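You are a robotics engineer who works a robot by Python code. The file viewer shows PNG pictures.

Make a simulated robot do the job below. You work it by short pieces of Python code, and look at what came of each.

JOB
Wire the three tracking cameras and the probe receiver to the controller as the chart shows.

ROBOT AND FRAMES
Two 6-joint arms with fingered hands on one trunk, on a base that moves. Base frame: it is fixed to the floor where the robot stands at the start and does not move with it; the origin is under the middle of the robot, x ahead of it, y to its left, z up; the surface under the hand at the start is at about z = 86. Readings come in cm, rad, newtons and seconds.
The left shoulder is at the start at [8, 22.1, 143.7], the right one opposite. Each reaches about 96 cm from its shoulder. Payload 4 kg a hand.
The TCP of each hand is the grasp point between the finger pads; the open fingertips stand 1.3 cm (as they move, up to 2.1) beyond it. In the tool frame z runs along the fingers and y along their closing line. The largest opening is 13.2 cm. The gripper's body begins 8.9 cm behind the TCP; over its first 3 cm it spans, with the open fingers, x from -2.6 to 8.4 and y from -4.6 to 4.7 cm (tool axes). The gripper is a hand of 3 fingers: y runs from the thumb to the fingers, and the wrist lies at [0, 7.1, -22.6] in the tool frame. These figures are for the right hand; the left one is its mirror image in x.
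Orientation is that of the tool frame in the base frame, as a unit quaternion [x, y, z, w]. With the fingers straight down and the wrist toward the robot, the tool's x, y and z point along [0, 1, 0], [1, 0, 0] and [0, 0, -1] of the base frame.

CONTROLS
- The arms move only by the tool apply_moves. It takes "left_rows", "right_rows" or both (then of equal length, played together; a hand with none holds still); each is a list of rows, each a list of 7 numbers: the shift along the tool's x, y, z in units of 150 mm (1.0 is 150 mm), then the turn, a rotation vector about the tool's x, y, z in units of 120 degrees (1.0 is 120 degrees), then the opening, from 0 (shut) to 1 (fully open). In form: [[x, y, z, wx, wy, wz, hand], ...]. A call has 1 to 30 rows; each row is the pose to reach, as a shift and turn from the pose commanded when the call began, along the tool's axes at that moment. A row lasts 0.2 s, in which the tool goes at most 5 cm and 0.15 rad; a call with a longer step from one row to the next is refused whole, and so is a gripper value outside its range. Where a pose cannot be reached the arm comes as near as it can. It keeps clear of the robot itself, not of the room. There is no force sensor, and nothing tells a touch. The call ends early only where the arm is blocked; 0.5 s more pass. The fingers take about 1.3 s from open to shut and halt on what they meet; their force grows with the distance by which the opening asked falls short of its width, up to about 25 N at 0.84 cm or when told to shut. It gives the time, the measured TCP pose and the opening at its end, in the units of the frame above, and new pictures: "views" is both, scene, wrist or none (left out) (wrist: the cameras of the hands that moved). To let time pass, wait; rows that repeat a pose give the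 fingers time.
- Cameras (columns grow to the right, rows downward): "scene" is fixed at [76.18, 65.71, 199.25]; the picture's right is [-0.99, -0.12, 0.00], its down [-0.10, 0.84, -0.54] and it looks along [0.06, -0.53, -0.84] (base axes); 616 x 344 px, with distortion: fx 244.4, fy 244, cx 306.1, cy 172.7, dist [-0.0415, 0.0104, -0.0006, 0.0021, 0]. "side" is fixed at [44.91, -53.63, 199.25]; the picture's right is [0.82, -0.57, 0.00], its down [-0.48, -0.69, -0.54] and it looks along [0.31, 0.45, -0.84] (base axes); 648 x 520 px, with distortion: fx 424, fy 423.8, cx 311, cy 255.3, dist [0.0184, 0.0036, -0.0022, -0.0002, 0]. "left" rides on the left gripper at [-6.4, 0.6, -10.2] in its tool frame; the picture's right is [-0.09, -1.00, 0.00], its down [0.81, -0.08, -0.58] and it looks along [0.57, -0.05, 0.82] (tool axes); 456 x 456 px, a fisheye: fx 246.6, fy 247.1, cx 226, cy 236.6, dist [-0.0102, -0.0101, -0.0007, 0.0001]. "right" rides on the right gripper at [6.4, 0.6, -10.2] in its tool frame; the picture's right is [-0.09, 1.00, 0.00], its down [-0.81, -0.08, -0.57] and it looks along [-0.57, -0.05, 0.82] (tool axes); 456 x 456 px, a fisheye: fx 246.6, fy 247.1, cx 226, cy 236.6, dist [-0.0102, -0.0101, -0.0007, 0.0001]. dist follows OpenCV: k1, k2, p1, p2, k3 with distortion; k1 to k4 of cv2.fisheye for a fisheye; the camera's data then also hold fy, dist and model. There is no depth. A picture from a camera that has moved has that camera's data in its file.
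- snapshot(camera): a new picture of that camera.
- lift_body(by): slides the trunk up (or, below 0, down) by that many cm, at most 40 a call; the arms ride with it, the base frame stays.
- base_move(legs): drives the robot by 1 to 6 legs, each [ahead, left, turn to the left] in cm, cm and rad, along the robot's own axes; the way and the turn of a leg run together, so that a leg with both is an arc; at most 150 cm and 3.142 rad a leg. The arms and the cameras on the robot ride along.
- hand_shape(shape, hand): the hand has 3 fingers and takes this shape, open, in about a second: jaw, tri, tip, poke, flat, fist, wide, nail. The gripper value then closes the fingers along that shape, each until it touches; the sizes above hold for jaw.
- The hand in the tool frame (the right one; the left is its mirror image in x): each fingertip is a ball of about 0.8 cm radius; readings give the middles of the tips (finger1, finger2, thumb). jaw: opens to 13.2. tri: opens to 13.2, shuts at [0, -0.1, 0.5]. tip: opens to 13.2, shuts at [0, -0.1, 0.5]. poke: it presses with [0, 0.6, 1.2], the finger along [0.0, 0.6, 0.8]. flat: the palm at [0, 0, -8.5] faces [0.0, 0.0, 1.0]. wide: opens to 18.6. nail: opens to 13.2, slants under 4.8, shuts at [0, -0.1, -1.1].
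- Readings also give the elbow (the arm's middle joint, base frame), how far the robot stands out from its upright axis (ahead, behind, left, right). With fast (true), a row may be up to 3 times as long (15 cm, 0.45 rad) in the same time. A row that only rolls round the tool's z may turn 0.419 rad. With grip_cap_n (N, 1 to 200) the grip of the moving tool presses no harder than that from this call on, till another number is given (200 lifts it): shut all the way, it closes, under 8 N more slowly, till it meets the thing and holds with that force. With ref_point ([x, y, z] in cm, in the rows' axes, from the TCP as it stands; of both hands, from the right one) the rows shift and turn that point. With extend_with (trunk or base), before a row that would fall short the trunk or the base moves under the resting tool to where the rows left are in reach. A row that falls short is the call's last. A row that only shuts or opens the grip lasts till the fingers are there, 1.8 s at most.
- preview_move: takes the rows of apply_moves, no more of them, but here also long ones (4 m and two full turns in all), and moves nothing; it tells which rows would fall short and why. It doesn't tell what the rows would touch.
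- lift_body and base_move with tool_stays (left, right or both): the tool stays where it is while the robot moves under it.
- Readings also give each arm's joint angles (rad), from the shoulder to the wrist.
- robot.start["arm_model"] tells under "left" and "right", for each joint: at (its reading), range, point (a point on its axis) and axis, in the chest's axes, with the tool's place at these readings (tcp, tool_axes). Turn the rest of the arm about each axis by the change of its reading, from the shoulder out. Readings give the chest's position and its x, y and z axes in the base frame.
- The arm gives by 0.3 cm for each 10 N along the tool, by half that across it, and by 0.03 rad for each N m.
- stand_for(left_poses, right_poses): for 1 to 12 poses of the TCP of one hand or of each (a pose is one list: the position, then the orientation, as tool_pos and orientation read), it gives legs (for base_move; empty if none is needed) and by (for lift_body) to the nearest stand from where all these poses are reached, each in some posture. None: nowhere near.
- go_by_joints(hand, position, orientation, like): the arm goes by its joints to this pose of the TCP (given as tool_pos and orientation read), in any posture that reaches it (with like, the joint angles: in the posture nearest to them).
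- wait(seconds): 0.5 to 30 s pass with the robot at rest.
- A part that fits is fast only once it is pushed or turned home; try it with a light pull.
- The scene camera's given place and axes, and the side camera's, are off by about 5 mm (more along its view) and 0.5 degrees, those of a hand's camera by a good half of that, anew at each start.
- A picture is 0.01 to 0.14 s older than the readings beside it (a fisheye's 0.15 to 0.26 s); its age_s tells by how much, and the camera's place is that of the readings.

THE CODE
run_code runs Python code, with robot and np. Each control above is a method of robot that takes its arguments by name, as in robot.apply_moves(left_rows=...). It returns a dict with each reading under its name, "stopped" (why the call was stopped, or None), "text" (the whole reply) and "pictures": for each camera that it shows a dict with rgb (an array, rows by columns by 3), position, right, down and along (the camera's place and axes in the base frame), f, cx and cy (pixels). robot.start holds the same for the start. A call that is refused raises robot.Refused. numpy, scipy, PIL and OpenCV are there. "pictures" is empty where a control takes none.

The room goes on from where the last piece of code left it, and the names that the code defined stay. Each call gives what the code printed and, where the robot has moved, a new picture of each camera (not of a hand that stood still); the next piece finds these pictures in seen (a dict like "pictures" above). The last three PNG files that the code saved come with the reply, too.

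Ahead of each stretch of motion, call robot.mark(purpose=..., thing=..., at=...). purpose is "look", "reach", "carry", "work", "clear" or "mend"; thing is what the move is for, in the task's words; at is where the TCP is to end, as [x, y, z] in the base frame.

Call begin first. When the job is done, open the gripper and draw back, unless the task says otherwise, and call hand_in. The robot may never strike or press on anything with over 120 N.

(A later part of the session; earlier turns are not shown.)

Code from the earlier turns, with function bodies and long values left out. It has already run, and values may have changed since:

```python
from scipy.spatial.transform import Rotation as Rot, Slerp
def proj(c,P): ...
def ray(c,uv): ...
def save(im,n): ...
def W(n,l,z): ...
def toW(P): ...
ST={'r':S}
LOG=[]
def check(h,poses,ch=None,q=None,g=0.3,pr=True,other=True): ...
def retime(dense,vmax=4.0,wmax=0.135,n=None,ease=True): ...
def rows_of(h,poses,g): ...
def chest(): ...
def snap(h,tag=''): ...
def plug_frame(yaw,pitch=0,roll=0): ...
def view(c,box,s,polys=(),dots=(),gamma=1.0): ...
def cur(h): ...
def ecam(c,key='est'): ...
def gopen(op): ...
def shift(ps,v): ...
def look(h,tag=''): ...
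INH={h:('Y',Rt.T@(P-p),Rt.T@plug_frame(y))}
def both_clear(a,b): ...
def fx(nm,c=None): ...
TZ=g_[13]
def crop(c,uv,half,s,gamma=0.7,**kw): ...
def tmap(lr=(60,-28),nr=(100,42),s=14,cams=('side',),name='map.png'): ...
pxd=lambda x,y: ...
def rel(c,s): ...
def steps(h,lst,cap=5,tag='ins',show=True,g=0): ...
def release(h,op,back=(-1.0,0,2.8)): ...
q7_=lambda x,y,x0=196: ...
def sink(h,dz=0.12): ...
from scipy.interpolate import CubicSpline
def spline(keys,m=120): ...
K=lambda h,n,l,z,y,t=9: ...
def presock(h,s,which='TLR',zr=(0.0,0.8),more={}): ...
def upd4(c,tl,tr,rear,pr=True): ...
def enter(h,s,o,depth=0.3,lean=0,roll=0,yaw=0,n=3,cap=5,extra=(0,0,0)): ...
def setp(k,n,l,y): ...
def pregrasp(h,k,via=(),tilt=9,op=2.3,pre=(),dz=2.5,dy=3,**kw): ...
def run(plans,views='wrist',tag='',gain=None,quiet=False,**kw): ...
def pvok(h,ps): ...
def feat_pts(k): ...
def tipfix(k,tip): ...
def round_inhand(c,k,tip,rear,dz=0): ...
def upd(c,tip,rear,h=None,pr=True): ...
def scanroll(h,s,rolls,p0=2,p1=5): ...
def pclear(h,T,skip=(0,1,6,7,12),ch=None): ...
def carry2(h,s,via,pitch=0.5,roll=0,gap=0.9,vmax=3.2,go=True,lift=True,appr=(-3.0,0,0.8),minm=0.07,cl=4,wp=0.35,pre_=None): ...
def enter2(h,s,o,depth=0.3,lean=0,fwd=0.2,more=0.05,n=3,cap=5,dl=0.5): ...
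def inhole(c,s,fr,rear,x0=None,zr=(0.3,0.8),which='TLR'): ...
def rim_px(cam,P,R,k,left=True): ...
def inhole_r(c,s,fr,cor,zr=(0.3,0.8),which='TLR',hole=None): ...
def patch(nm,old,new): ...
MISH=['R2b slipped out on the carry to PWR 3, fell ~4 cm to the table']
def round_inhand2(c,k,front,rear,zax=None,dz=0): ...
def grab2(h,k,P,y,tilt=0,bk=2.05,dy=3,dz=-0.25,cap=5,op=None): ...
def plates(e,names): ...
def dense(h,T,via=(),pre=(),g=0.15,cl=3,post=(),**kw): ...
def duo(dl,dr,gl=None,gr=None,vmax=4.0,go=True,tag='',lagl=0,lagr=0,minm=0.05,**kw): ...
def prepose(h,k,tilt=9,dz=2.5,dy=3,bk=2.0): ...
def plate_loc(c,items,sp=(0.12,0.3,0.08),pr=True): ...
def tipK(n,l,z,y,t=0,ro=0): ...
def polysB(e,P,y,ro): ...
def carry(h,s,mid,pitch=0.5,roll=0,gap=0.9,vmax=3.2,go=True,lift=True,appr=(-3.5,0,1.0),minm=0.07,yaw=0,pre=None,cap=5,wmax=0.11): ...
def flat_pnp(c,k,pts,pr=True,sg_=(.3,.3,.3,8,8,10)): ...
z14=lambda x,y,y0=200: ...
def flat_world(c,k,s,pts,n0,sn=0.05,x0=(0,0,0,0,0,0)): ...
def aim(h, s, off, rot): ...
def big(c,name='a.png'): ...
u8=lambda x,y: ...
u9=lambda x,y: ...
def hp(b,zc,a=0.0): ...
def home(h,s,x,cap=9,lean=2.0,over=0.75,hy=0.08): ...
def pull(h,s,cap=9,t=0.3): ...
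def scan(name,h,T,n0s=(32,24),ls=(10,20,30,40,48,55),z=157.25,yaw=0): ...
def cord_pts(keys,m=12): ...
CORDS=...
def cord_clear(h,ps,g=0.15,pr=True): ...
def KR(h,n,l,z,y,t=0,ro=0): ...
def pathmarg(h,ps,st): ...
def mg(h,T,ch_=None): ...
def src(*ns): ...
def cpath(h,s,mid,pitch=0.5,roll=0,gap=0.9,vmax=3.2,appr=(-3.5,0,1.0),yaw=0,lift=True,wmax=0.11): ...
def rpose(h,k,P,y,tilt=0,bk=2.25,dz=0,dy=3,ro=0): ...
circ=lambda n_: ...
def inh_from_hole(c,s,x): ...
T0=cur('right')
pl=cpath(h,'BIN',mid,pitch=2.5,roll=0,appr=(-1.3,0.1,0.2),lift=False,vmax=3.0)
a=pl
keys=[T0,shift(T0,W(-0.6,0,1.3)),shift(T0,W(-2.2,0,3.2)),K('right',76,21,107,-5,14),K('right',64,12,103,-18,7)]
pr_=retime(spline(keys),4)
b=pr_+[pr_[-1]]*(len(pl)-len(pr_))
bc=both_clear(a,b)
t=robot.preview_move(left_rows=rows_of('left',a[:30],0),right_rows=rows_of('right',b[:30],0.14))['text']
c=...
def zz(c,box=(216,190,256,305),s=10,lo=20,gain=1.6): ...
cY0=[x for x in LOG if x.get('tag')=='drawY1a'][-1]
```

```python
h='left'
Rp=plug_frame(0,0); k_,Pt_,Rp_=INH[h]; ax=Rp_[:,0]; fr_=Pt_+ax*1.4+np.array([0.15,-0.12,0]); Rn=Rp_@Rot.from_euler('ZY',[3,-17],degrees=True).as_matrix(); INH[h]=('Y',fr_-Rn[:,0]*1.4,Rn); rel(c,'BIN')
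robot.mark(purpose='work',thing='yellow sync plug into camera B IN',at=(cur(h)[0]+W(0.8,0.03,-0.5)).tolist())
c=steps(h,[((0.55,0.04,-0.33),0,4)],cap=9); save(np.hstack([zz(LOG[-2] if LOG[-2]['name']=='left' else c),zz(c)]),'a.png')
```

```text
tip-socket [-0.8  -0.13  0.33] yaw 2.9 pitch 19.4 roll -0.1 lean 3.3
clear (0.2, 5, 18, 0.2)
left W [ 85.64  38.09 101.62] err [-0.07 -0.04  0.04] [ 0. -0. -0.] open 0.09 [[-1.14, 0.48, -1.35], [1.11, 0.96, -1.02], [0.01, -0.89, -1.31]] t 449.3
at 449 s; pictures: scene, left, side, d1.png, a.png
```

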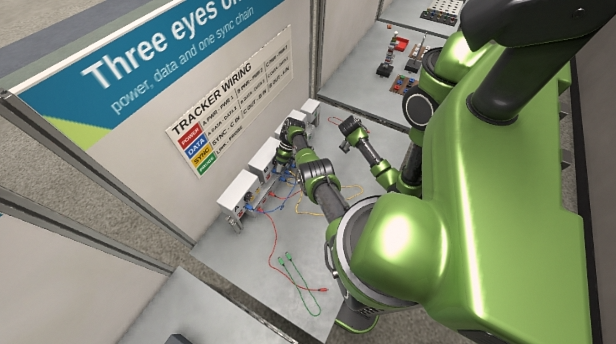

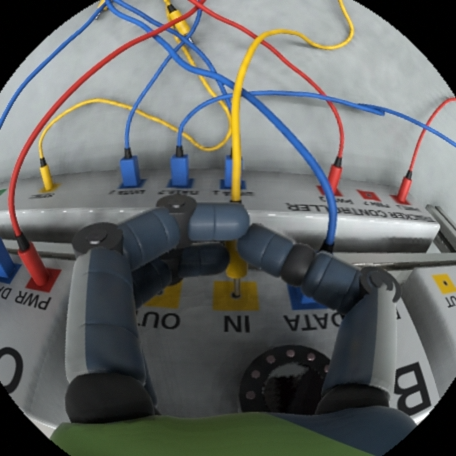

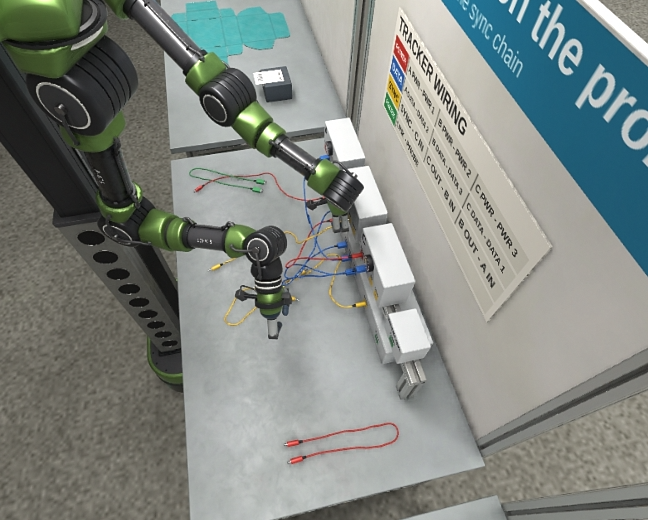

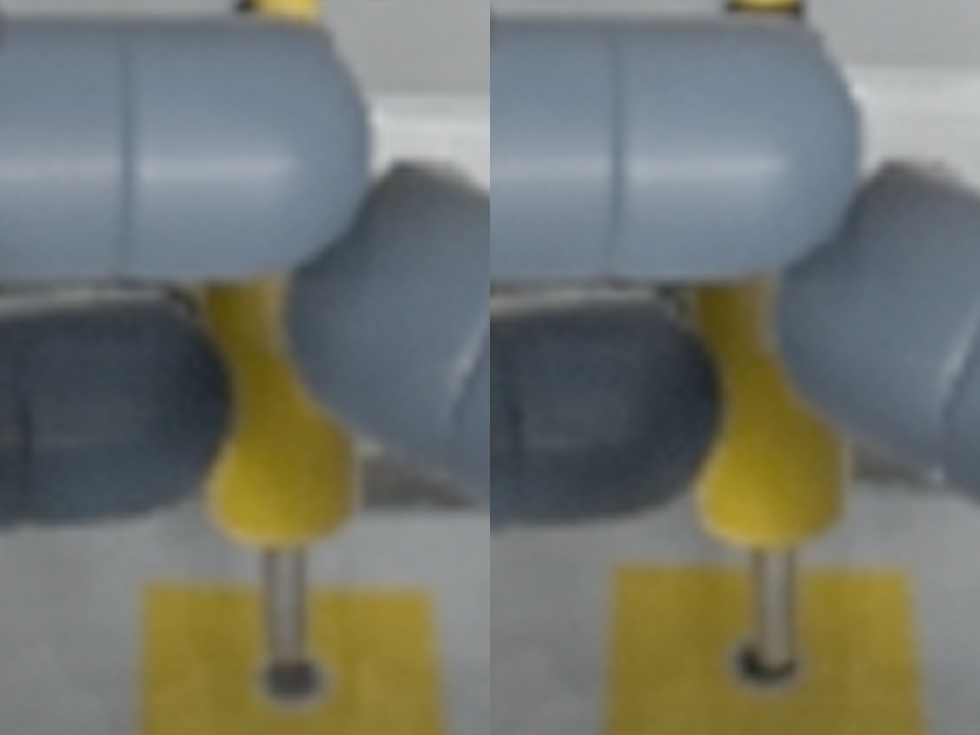

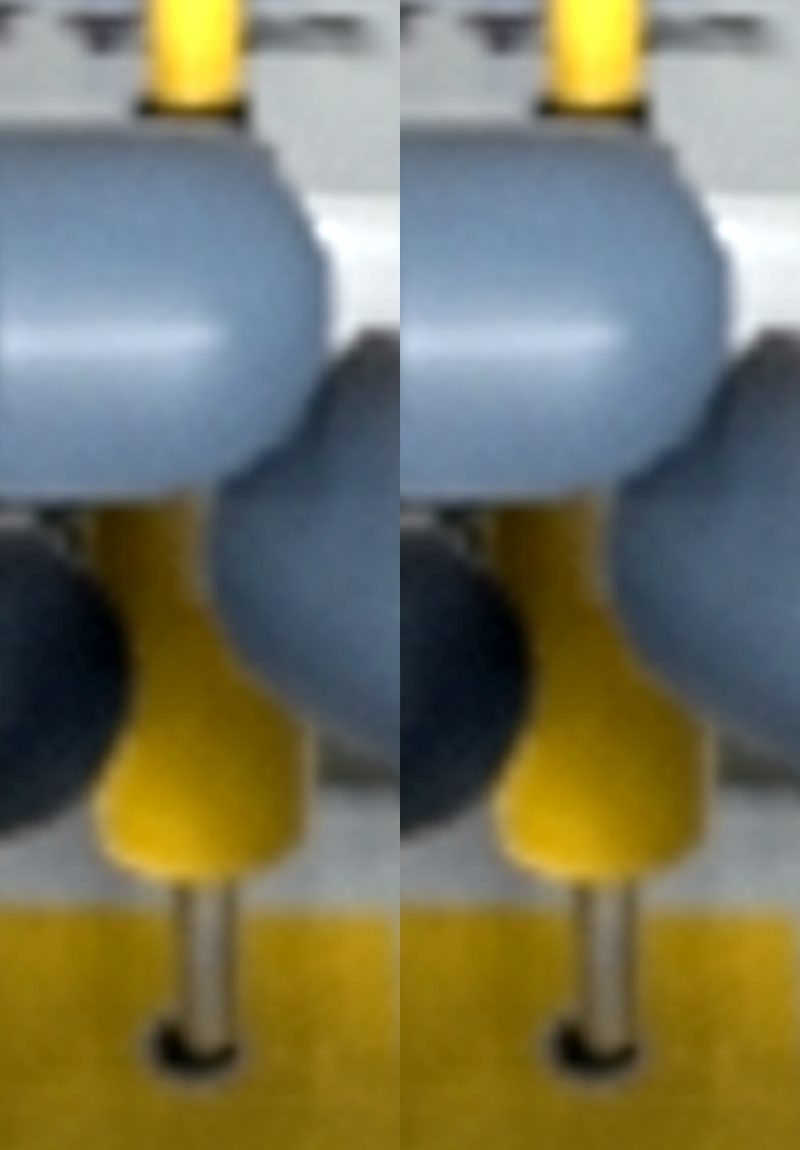

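```python
c0=c; c=steps(h,[((0.1,-0.09,-0.08),0,2),((0.3,0,-0.06),0,2)],cap=9,show=False); save(np.hstack([zz(c0),zz(c)]),'a.png')
```

```text
clear (-0.2, 5, 18, 0.15)
left W [ 85.96  37.98 101.51] err [-0.15 -0.06  0.07] [ 0. -0. -0.] open 0.01 [[-1.14, 0.48, -1.35], [1.11, 0.96, -1.02], [-0.05, -0.87, -1.2]] t 450.4
at 451 s; pictures: scene, side, a.png
```

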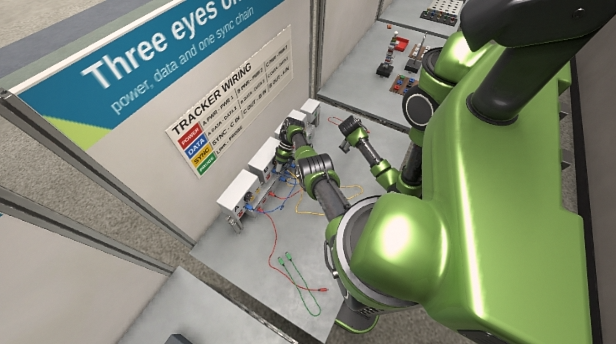

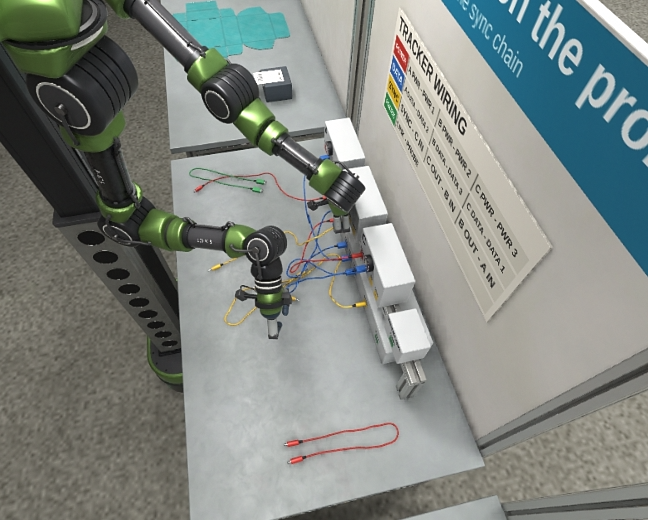

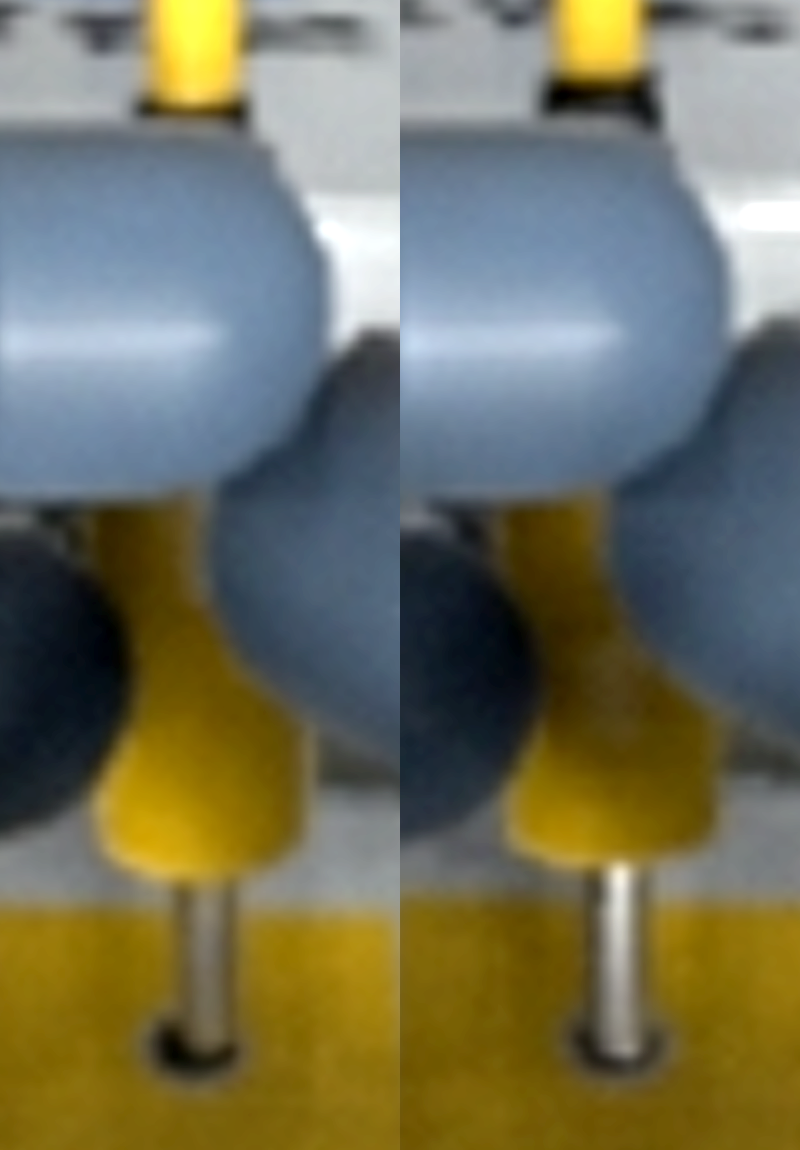

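```python
c0=c; robot.mark(purpose='work',thing='level the yellow sync plug in camera B IN',at=(cur(h)[0]+W(-0.1,0,0.8)).tolist())
c=steps(h,[((-0.03,0,0.3),0.3,2),((-0.07,0,0.55),0.7,3)],cap=9,show=False); save(np.hstack([zz(c0),zz(c)]),'a.png')
```

```text
clear (0.6, 5, 18, 0.17)
left W [ 85.99  38.   102.34] err [-0.02 -0.04  0.05] [ 0.2 -0.1 -0. ] open 0.01 [[-1.26, 0.28, -1.2], [1.19, 0.34, -1.2], [-0.01, -0.5, -1.31]] t 452.6
at 453 s; pictures: scene, left, side, a.png
```

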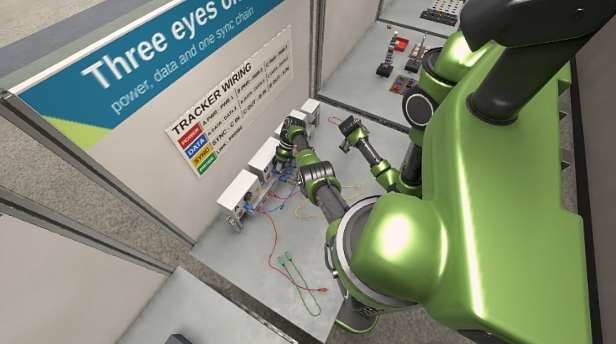

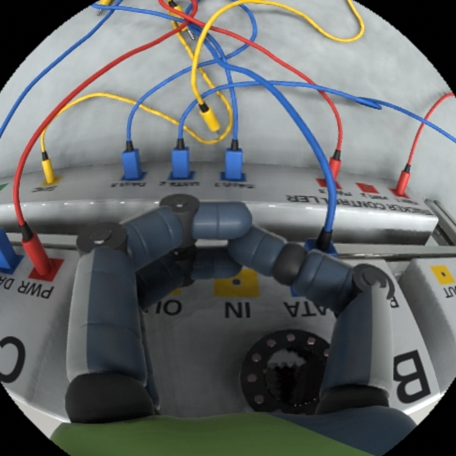

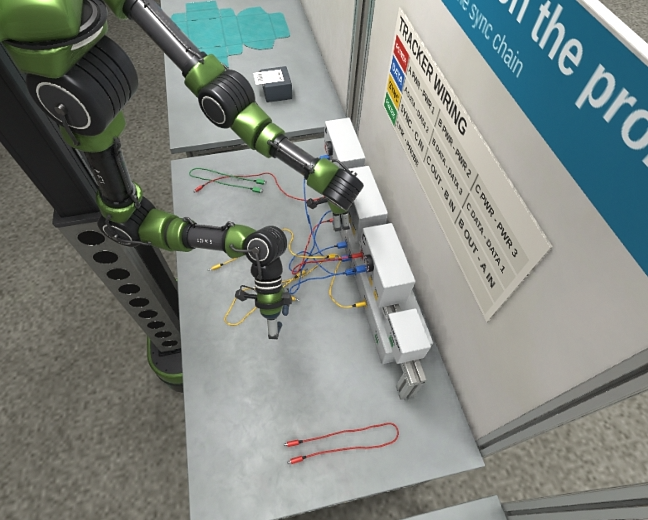

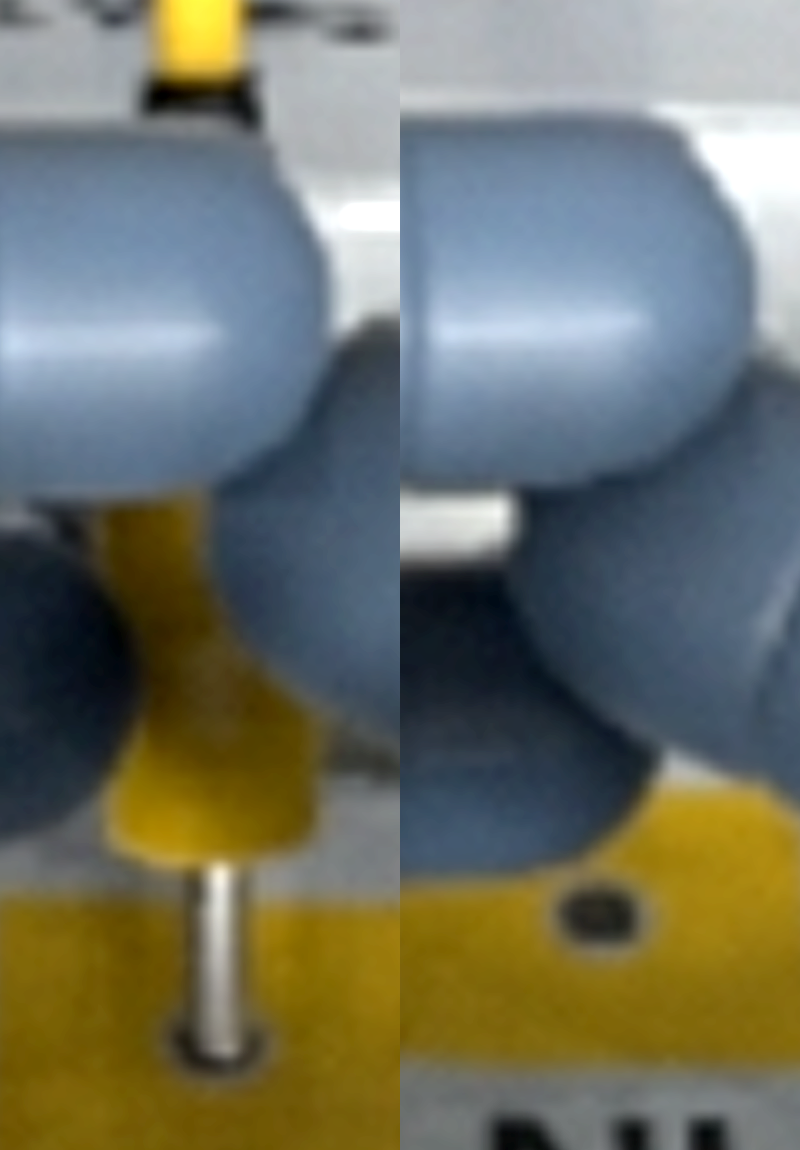

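```python
MISH.append('Y1a slipped out of the left hand at the mouth of B IN and hung over a blue lead')
e1=fx('side',snap('side')); e2=fx('scene',snap('scene')); cl_=look('left'); cr_=look('right')
save(crop(e1,proj(e1,W(68,40,92)),75,9,gamma=0.8),'a.png')
save(np.hstack([view(cl_,(80,0,400,200),3,gamma=0.8),view(cr_,(256,0,456,200),3,gamma=0.8)]),'b.png')
tmap((85,10),(94,36),16,cams=('scene',),name='map2.png')
```

```text
crop origin 202 173 scale 9
at 453 s; pictures: a.png, b.png, map2.png
```

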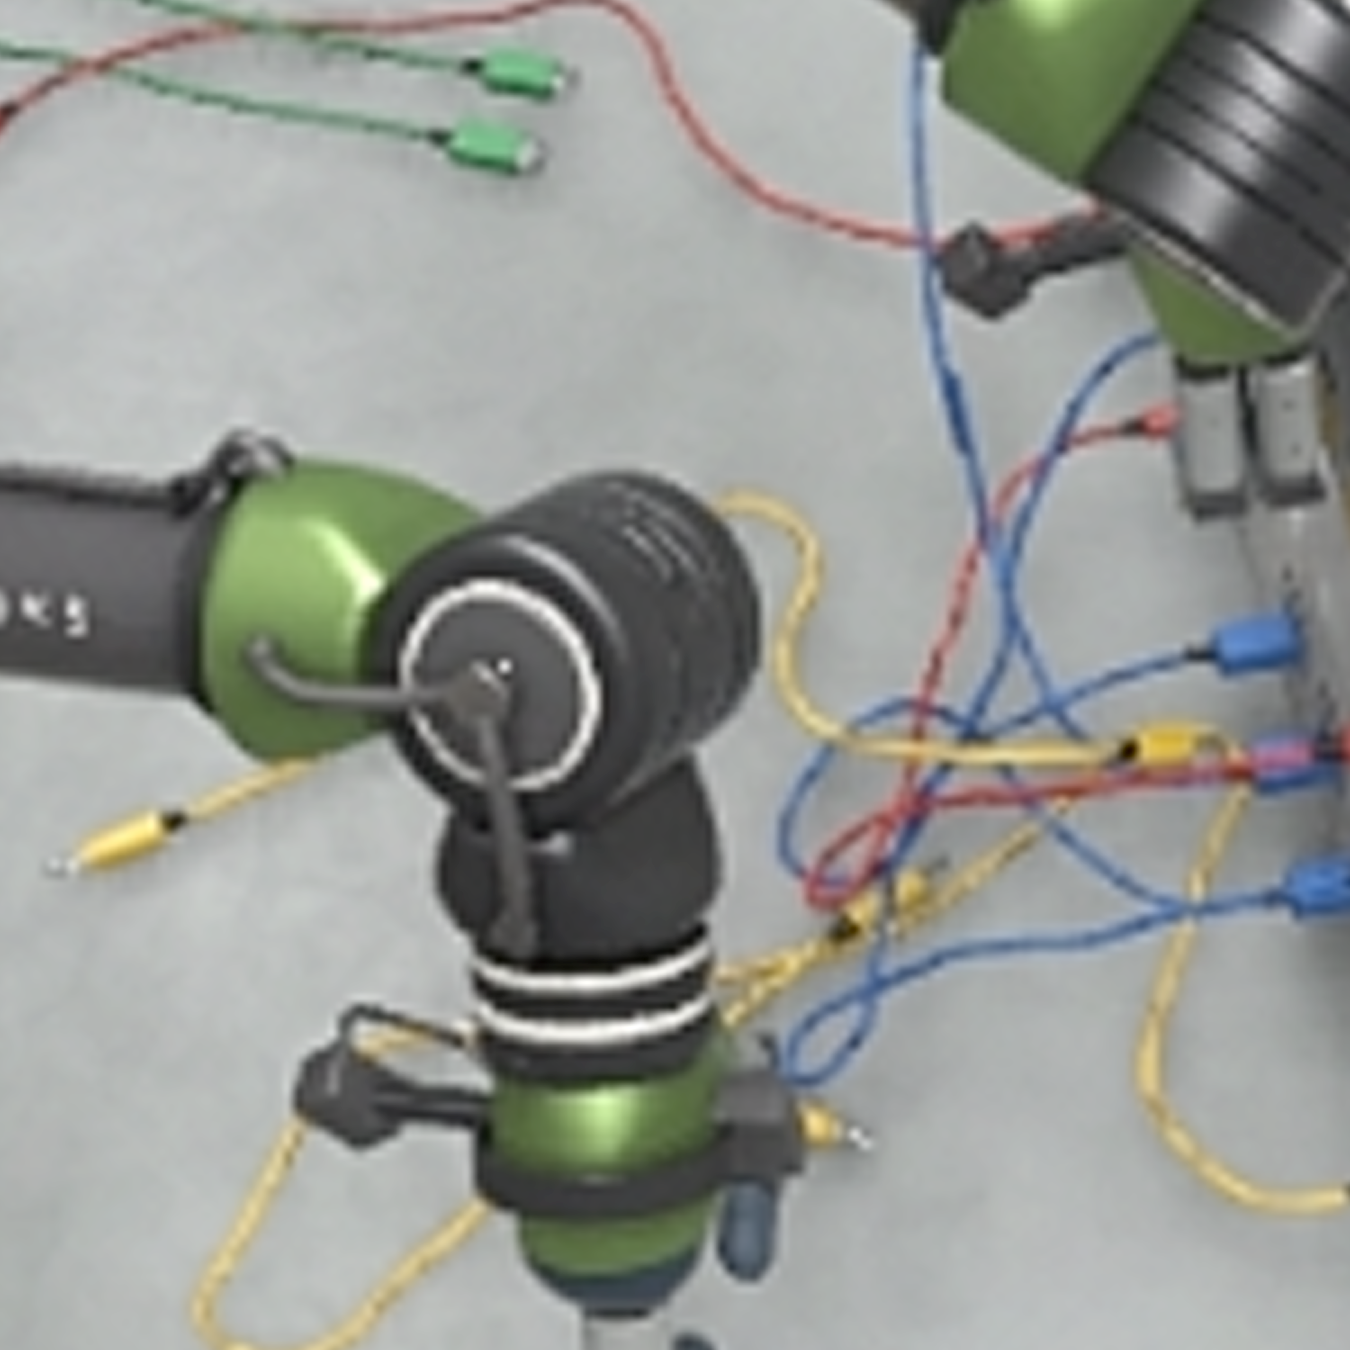

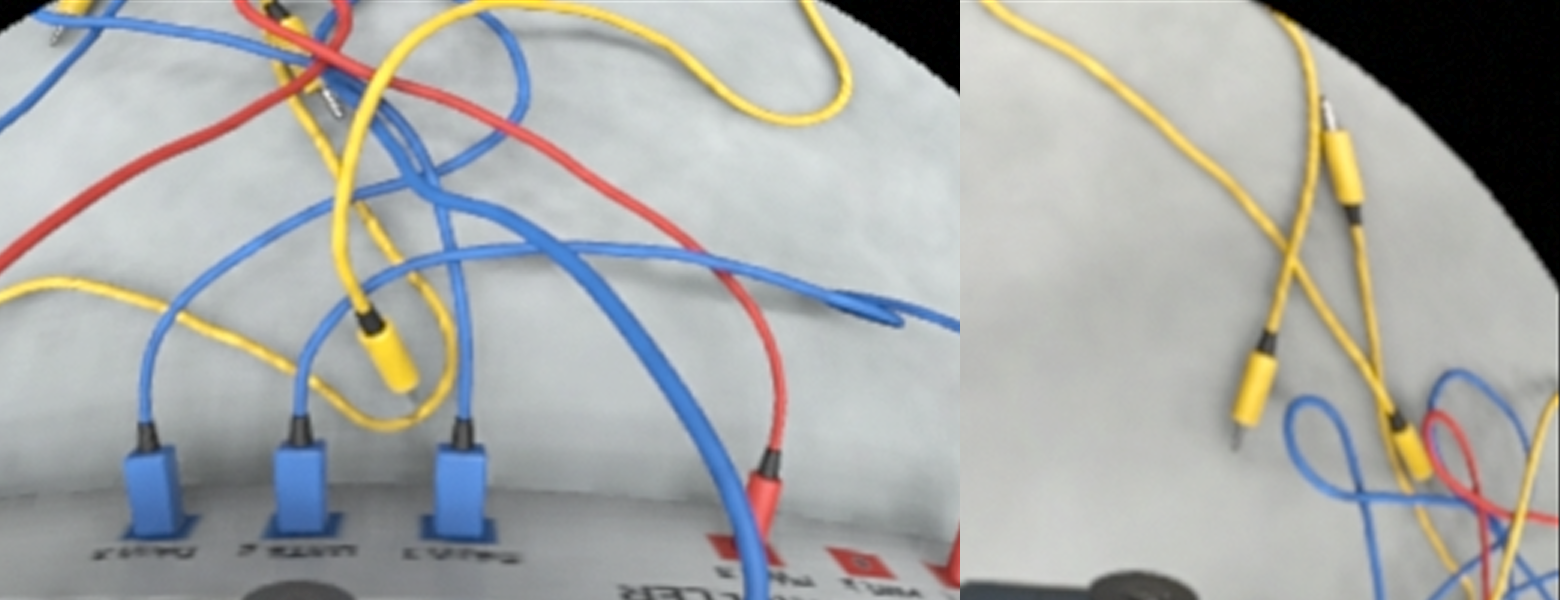

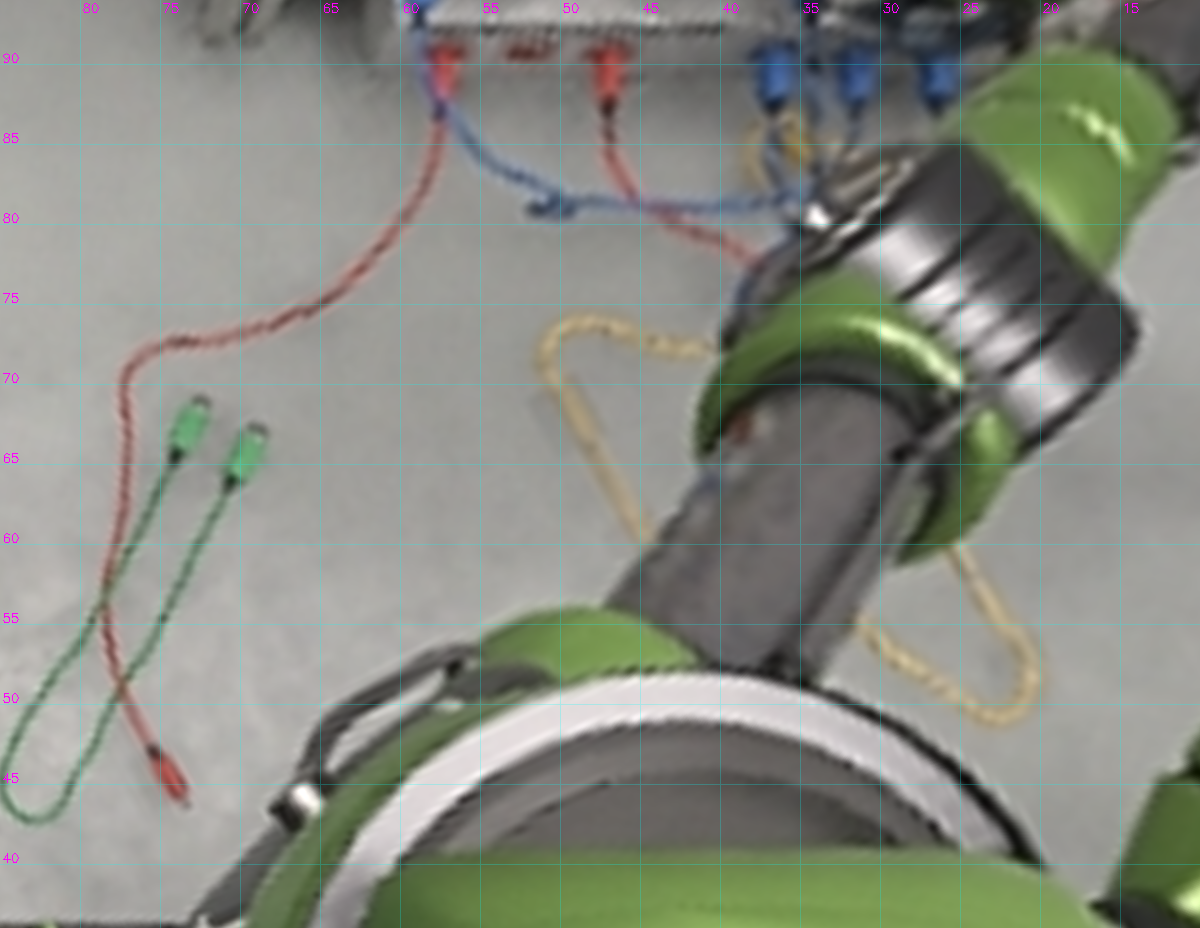

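```python
def curve3(cA,pA,cB,pB,pr=True):
    pB=np.array(pB,float); u=np.linspace(0,len(pB)-1,300); D=CubicSpline(np.arange(len(pB)),pB)(u); RB=np.array([ray(cB,q) for q in D]); out=[]
    for q in pA:
        a=ray(cA,np.array(q,float)); w=cB['position']-cA['position']; n_=np.cross(a,RB); d=(n_@w)/np.linalg.norm(n_,axis=1)
        t=np.einsum('ij,ij->i',np.cross(w,RB),n_)/(n_**2).sum(1); X=cA['position']+t[:,None]*a
        ii=[i for i in range(len(d)-1) if d[i]*d[i+1]<=0] or [int(np.abs(d).argmin())]
        if pr: print(np.round(q).tolist(),[(toW(X[i]).round(1).tolist(),round(float(u[i]),1),round(float(d[i]),2)) for i in ii])
        out.append(X[ii[0]])
    return out
eL=ecam(cl_,'est')
pA=[(80+x/3,y/3) for x,y in ((402,385),(368,315),(342,240),(348,160),(372,85),(410,40),(470,5),(560,5),(640,30),(700,75),(760,115))]
pB=[(202+x/9,173+y/9) for x,y in ((1200,740),(1125,750),(1040,756),(950,752),(870,745),(810,715),(783,660),(795,610),(815,565),(790,515),(740,497))]
_=curve3(eL,pA,e1,pB)
print('red'); _=curve3(eL,[(80+x/3,y/3) for x,y in ((600,180),(500,120),(400,85),(330,55),(260,15))],e1,[(202+x/9,173+y/9) for x,y in ((1125,428),(1040,460),(990,520),(955,610),(925,700),(912,790),(890,850),(830,903))])
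print('B1'); _=curve3(eL,[(80+x/3,y/3) for x,y in ((700,430),(620,310),(540,235),(450,205),(400,155),(350,100))],e1,[(202+x/9,173+y/9) for x,y in ((1150,340),(1080,400),(1030,500),(1012,620),(985,710),(940,790),(890,870))])
```

```text
[214.0, 128.0] [([85.2, 36.4, 87.5], 0.1, 0.07)]
[203.0, 105.0] [([82.5, 35.4, 89.3], 1.0, 0.09)]
[194.0, 80.0] [([80.1, 34.8, 90.7], 1.8, 0.07)]
[196.0, 53.0] [([77.8, 35.0, 91.3], 2.5, 0.01)]
[204.0, 28.0] [([75.6, 35.6, 91.4], 3.3, 0.06)]
[217.0, 13.0] [([74.1, 36.5, 90.8], 3.9, 0.07)]
[237.0, 2.0] [([72.7, 38.0, 90.1], 4.6, 0.06)]
[267.0, 2.0] [([72.0, 40.5, 88.6], 5.4, 0.04)]
[293.0, 10.0] [([72.0, 43.3, 87.0], 6.0, 0.02)]
[313.0, 25.0] [([72.5, 46.4, 83.6], 6.4, 0.02)]
[333.0, 38.0] [([74.0, 47.9, 86.1], 8.1, 0.04)]
red
[280.0, 60.0] [([77.9, 41.9, 89.4], 3.1, 0.0)]
[247.0, 40.0] [([75.1, 39.7, 78.6], 6.0, 0.01)]
[213.0, 28.0] [([76.2, 36.5, 95.2], 3.6, 0.01), ([75.5, 36.2, 90.6], 4.5, -0.0), ([74.7, 36.0, 85.7], 5.7, 0.01)]
[190.0, 18.0] [([73.9, 34.0, 87.9], 6.0, 0.02)]
[167.0, 5.0] [([72.7, 32.2, 89.5], 6.6, 0.0)]
B1
[313.0, 143.0] [([82.0, 41.5, 101.0], 1.1, 0.06)]
[287.0, 103.0] [([80.6, 40.5, 99.0], 1.8, 0.0)]
[260.0, 78.0] [([79.6, 39.9, 92.4], 2.9, 0.0)]
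[230.0, 68.0] [([79.0, 37.6, 94.5], 3.1, 0.01)]
[213.0, 52.0] [([77.6, 36.3, 91.3], 4.2, 0.02)]
[197.0, 33.0] [([75.8, 34.8, 89.5], 5.1, 0.01)]
at 453 s; pictures: none, as the robot has not moved
```

```python
cp=lambda pts:cord_pts([(n,l,z-TZ) for n,l,z in pts])
CORDS['B1']=cp([(85,42.45,102.9),(82,41.5,101),(80.6,40.5,99),(79,37.6,94.5),(77,35.5,91.5),(73,33,89)])
CORDS['R2']=cp([(85,48.3,89.9),(81,46,89.6),(77.9,41.9,89.4),(75.5,36.2,90.6),(74,33,91.5),(77,30,96),(81,27,101),(85,25.7,102.9)])
h='left'; ch=chest(); T0=cur(h)
T=KR(h,71.8,41.3,92,-80,0,0)
keys=[T0,shift(T0,W(-2.5,0.2,0.8)),KR(h,77,40,104,-12,12,-3),KR(h,71.5,42.5,100,-42,8,-3),KR(h,71,42,95,-70,2,0),T]
ps=retime(spline(keys),4); d=check(h,ps,g=0.22); cord_clear(h,ps,g=0.22); l=pvok(h,ps)
if d and d['marg']>0.05 and d['other']>1.5 and 'every row' in l:
    robot.mark(purpose='mend',thing='cord of the yellow sync plug that slipped',at=T[0].tolist())
    r=run({h:(ps,np.r_[0,[gopen(2.8)]*(len(ps)-1)])},tag='cord'); c=ST[h]
    save(view(c,(128,120,328,320),5,gamma=0.7),'a.png')
```

```text
left {'n': 14, 'marg': np.float64(0.01), 'at': 2, 'jstep': np.float64(0.31), 'clear': (1.6, 5, 18), 'cat': 0, 'other': np.float64(4.4), 'qend': [-0.98, 0.18, 1.28, -0.67, -1.22, -1.82]}
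{'B1': (1.2, 0, 12), 'B2': (6.3, 13, 14), 'B3': (4.8, 13, 14), 'R2': (3.1, 13, 12)} of 14
preview: every row is in reach
at 453 s; pictures: scene, side
```

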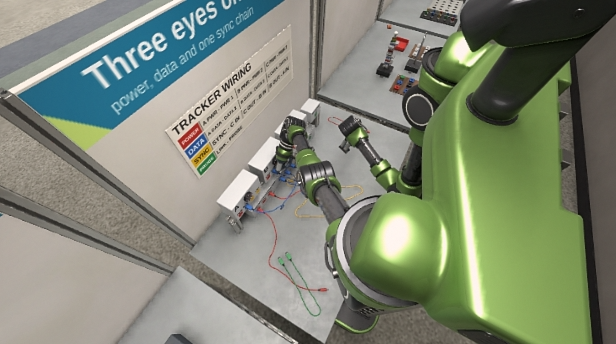

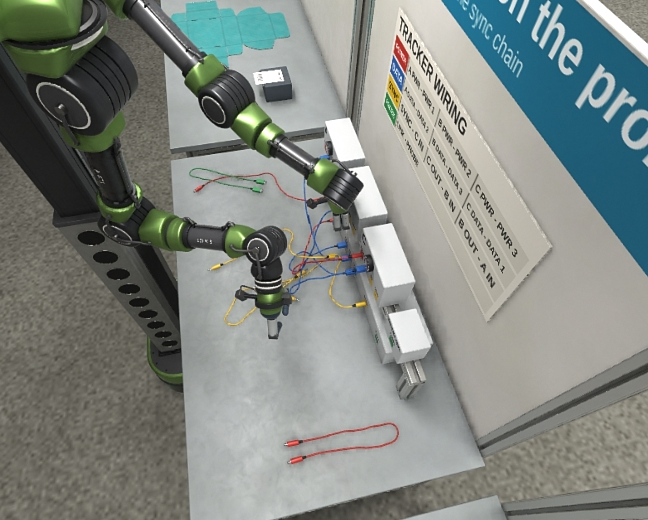

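```python
keys=[T0,KR(h,83.3,38.4,103.9,-5,10,-3),KR(h,77,40,103.5,-20,16,-7),KR(h,71.5,42.5,99.5,-48,9,-4),KR(h,71,42,95,-72,2,0),T]
ps=retime(spline(keys),4); d=check(h,ps,g=0.22); cord_clear(h,ps,g=0.22); l=pvok(h,ps)
if d and d['marg']>0.05 and d['other']>1.5 and 'every row' in l:
    robot.mark(purpose='mend',thing='cord of the yellow sync plug that slipped',at=T[0].tolist())
    r=run({h:(ps,np.r_[0,0,[gopen(2.8)]*(len(ps)-2)])},tag='cord'); c=ST[h]
    save(view(c,(128,120,328,320),5,gamma=0.7),'a.png')
```

```text
left {'n': 14, 'marg': np.float64(0.09), 'at': 1, 'jstep': np.float64(0.27), 'clear': (1.5, 5, 18), 'cat': 0, 'other': np.float64(5.6), 'qend': [-0.98, 0.18, 1.28, -0.67, -1.22, -1.82]}
{'B1': (1.0, 0, 13), 'B2': (6.3, 13, 14), 'B3': (4.8, 13, 14), 'R2': (3.1, 13, 12)} of 14
preview: every row is in reach
left W [71.64 41.23 90.86] err [-0.16 -0.07 -0.04] [ 0.1  0.2 -0. ] open 2.82  t 455.9
at 456 s; pictures: scene, left, side, a.png
```

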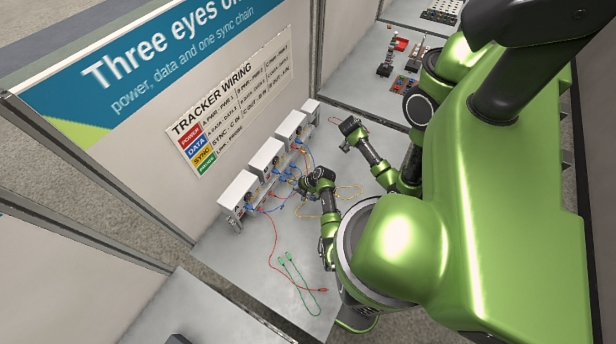

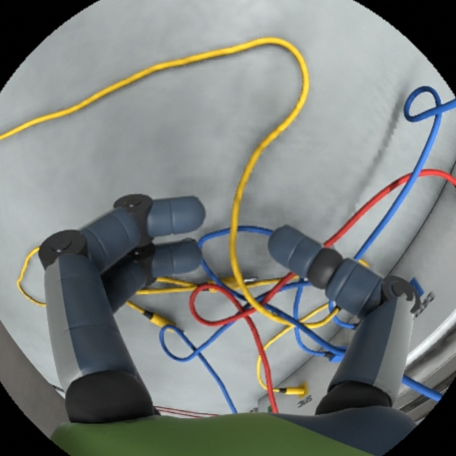

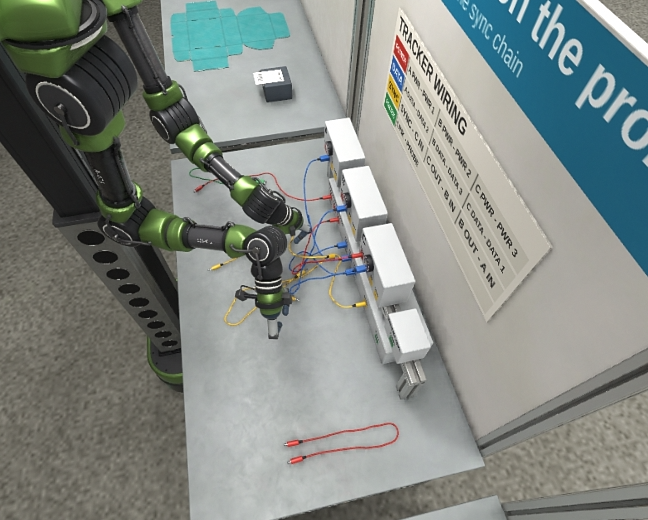

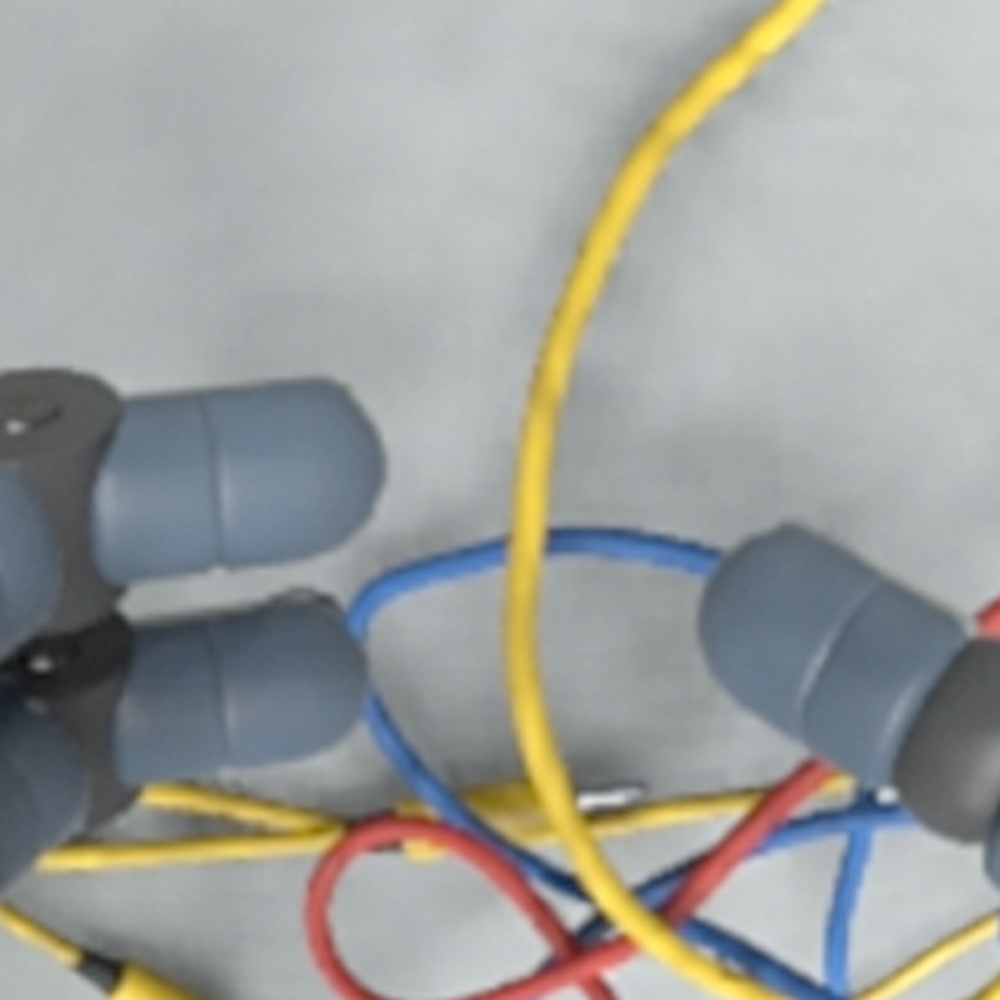

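```python
eN=ecam(c,'est'); pN=[(128+x/5,120+y/5) for x,y in ((740,70),(660,150),(590,290),(545,400),(527,520),(520,640),(535,750),(590,860),(660,940))]
print('vs side'); _=curve3(eN,pN,e1,pB)
print('vs left'); _=curve3(eN,pN,eL,pA)
print('blue'); _=curve3(eN,[(128+x/5,120+y/5) for x,y in ((700,555),(590,540),(450,565),(362,620),(385,740))],e1,[(202+x/9,173+y/9) for x,y in ((1060,830),(1000,760),(950,720),(900,705),(840,735),(795,800),(785,850),(815,890))])
```

```text
vs side
[276.0, 134.0] [([75.2, 44.3, 78.6], 4.0, 0.03), ([73.1, 45.5, 87.1], 7.2, -0.02), ([71.6, 46.3, 92.9], 9.8, 0.01)]
[260.0, 150.0] [([73.6, 43.2, 82.0], 4.6, 0.01), ([72.4, 44.4, 87.4], 6.7, -0.01)]
[246.0, 178.0] [([72.5, 41.8, 85.5], 5.1, 0.02), ([72.0, 42.8, 88.3], 6.2, -0.01)]
[237.0, 200.0] [([71.9, 41.4, 88.2], 5.6, 0.0), ([71.9, 41.5, 88.5], 5.7, -0.0)]
[233.0, 224.0] [([72.1, 40.2, 88.8], 5.3, 0.01), ([71.8, 41.1, 90.4], 6.1, -0.01)]
[232.0, 248.0] [([72.3, 39.0, 89.6], 5.0, 0.0), ([71.8, 40.7, 91.8], 6.3, -0.02)]
[235.0, 270.0] [([72.8, 37.8, 90.1], 4.6, 0.04), ([71.9, 40.5, 93.0], 6.7, -0.02)]
[246.0, 292.0] [([73.8, 36.7, 90.6], 4.0, 0.01), ([72.4, 40.5, 94.2], 7.1, -0.04), ([71.3, 43.3, 96.9], 9.8, 0.03)]
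[260.0, 308.0] [([75.0, 35.9, 91.1], 3.5, 0.07), ([72.8, 40.6, 95.1], 7.6, -0.03), ([71.7, 43.0, 97.1], 9.5, 0.04)]
vs left
[276.0, 134.0] [([115.9, 21.7, -86.1], 0.7, 0.6), ([73.2, 45.4, 86.6], 9.0, -0.06)]
[260.0, 150.0] [([90.9, 24.4, -2.2], 1.5, 0.28), ([72.5, 44.3, 86.9], 8.4, -0.06)]
[246.0, 178.0] [([78.7, 29.9, 52.6], 2.5, 0.1), ([72.1, 42.7, 87.8], 7.8, -0.03)]
[237.0, 200.0] [([75.2, 32.7, 69.9], 3.3, 0.09), ([72.0, 41.3, 88.1], 7.3, -0.06)]
[233.0, 224.0] [([74.0, 34.3, 79.2], 3.9, 0.02), ([72.1, 40.1, 88.7], 6.8, -0.05)]
[232.0, 248.0] [([73.3, 35.8, 85.3], 4.7, 0.01), ([72.3, 38.9, 89.4], 6.4, -0.02)]
[235.0, 270.0] [([73.0, 37.1, 89.3], 5.5, 0.0), ([72.8, 37.9, 90.1], 6.0, -0.01)]
[246.0, 292.0] [([73.9, 36.6, 90.5], 5.2, 0.0), ([73.2, 38.3, 92.1], 6.2, -0.02)]
[260.0, 308.0] [([75.1, 35.8, 90.9], 4.3, 0.0), ([73.6, 39.0, 93.7], 6.6, -0.03)]
blue
[268.0, 231.0] [([74.5, 39.7, 87.9], 3.5, 0.01)]
[246.0, 228.0] [([73.2, 39.2, 87.5], 4.1, 0.01)]
[218.0, 233.0] [([71.6, 37.9, 86.8], 4.8, 0.02)]
[200.0, 244.0] [([70.7, 36.3, 86.3], 5.7, 0.0), ([70.7, 35.8, 85.6], 6.3, -0.0)]
[205.0, 268.0] [([71.2, 36.3, 88.8], 5.0, 0.02)]
at 456 s; pictures: none, as the robot has not moved
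```

```python
T=KR(h,72.1,41.7,87.95,-88,15,0); robot.mark(purpose='mend',thing='cord of the yellow sync plug that slipped',at=T[0].tolist())
ps=retime([cur(h),T],3); check(h,ps,g=0.2); cord_clear(h,ps,g=0.2)
r=run({h:(ps,None)},tag='down'); cd=ST[h]
r=run({h:([T],0)},tag='shut',grip_cap_n=12); cg=ST[h]
save(np.hstack([view(x,(176,170,296,320),6,gamma=0.6) for x in (cd,cg)]),'d1.png')
```

```text
left {'n': 5, 'marg': np.float64(0.83), 'at': 0, 'jstep': np.float64(0.14), 'clear': (0.7, 8, 6), 'cat': 4, 'other': np.float64(12.7), 'qend': [-0.88, 0.06, 1.28, -0.58, -0.79, -1.83]}
{'B1': (2.8, 0, 15), 'B2': (4.4, 4, 15), 'B3': (1.2, 4, 15), 'R2': (0.1, 4, 14)} of 5
left W [72.03 41.41 86.95] err [-0.08 -0.01  0.06] [ 0.1 -0.1  0.1] open 2.82  t 457.3
left W [72.03 41.42 86.96] err [-0.08  0.01  0.07] [ 0.  -0.2  0.1] open 0.01 [[-1.21, 0.6, -0.87], [1.23, 0.53, -0.9], [0.04, -1.05, -0.96]] t 458.9
at 459 s; pictures: scene, left, side, d1.png
```

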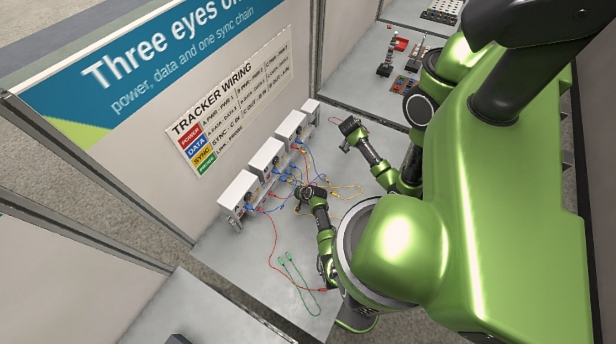

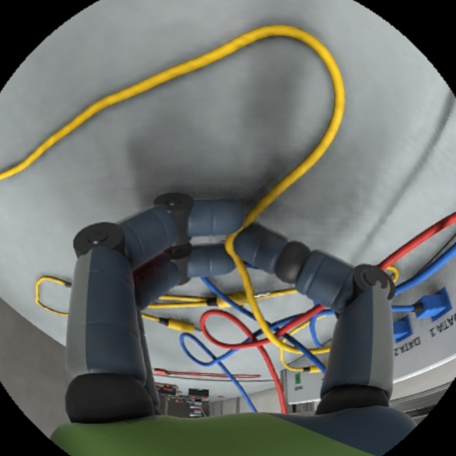

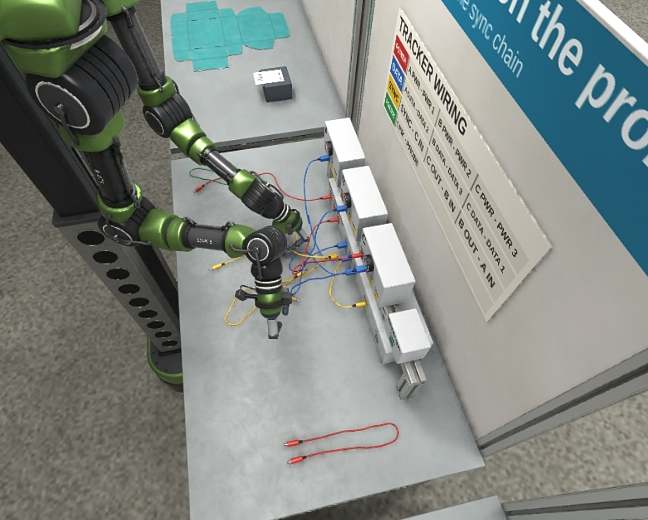

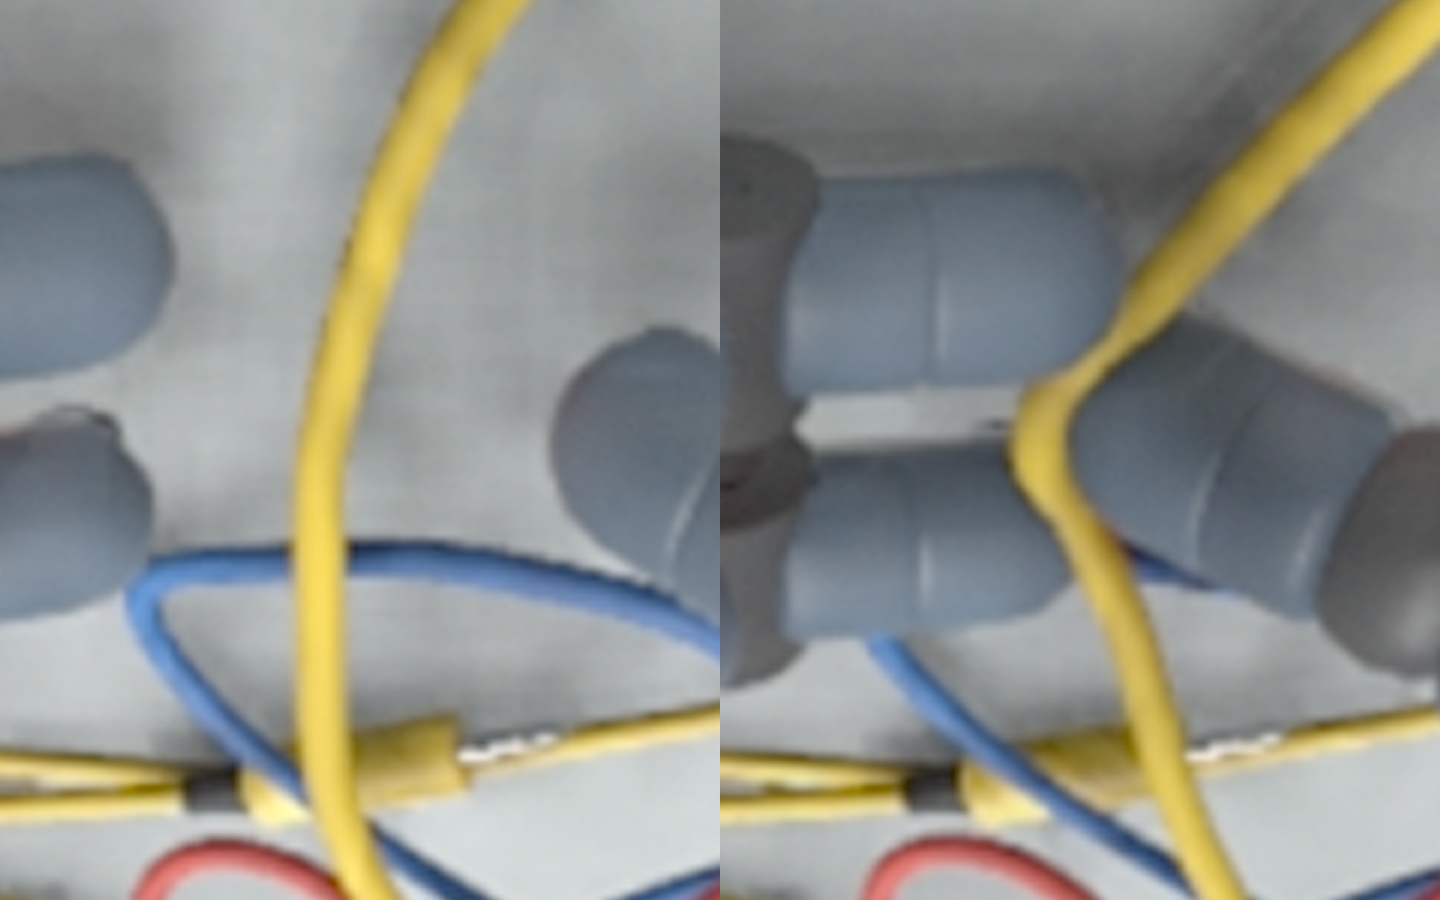

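```python
keys=[cur(h),KR(h,71,42,94,-85,18,0),KR(h,66,45,101,-68,18,-4),KR(h,58,51,104,-42,15,-8),KR(h,54,54,103,-28,13,-11)]
ps=retime(spline(keys),3.2); d=check(h,ps,g=0.05); cord_clear(h,ps,g=0.05); l=pvok(h,ps)
if d and d['marg']>0.05 and d['other']>1.5 and 'every row' in l:
    robot.mark(purpose='mend',thing='draw the yellow sync plug out by its cord',at=ps[-1][0].tolist())
    r=run({h:(ps,0)},tag='cord',grip_cap_n=12); c=ST[h]
    e1=fx('side',snap('side')); save(crop(e1,proj(e1,W(66,45,92)),75,8,gamma=0.8),'a.png')
```

```text
left {'n': 13, 'marg': np.float64(0.04), 'at': 12, 'jstep': np.float64(0.14), 'clear': (1.5, 8, 6), 'cat': 0, 'other': np.float64(9.4), 'qend': [-1.24, -0.36, 2.16, -0.54, -1.97, -0.89]}
{'B1': (3.7, 2, 15), 'B2': (5.1, 0, 15), 'B3': (2.2, 0, 15), 'R2': (1.1, 0, 14)} of 13
preview: every row is in reach
at 460 s; pictures: scene, side
```

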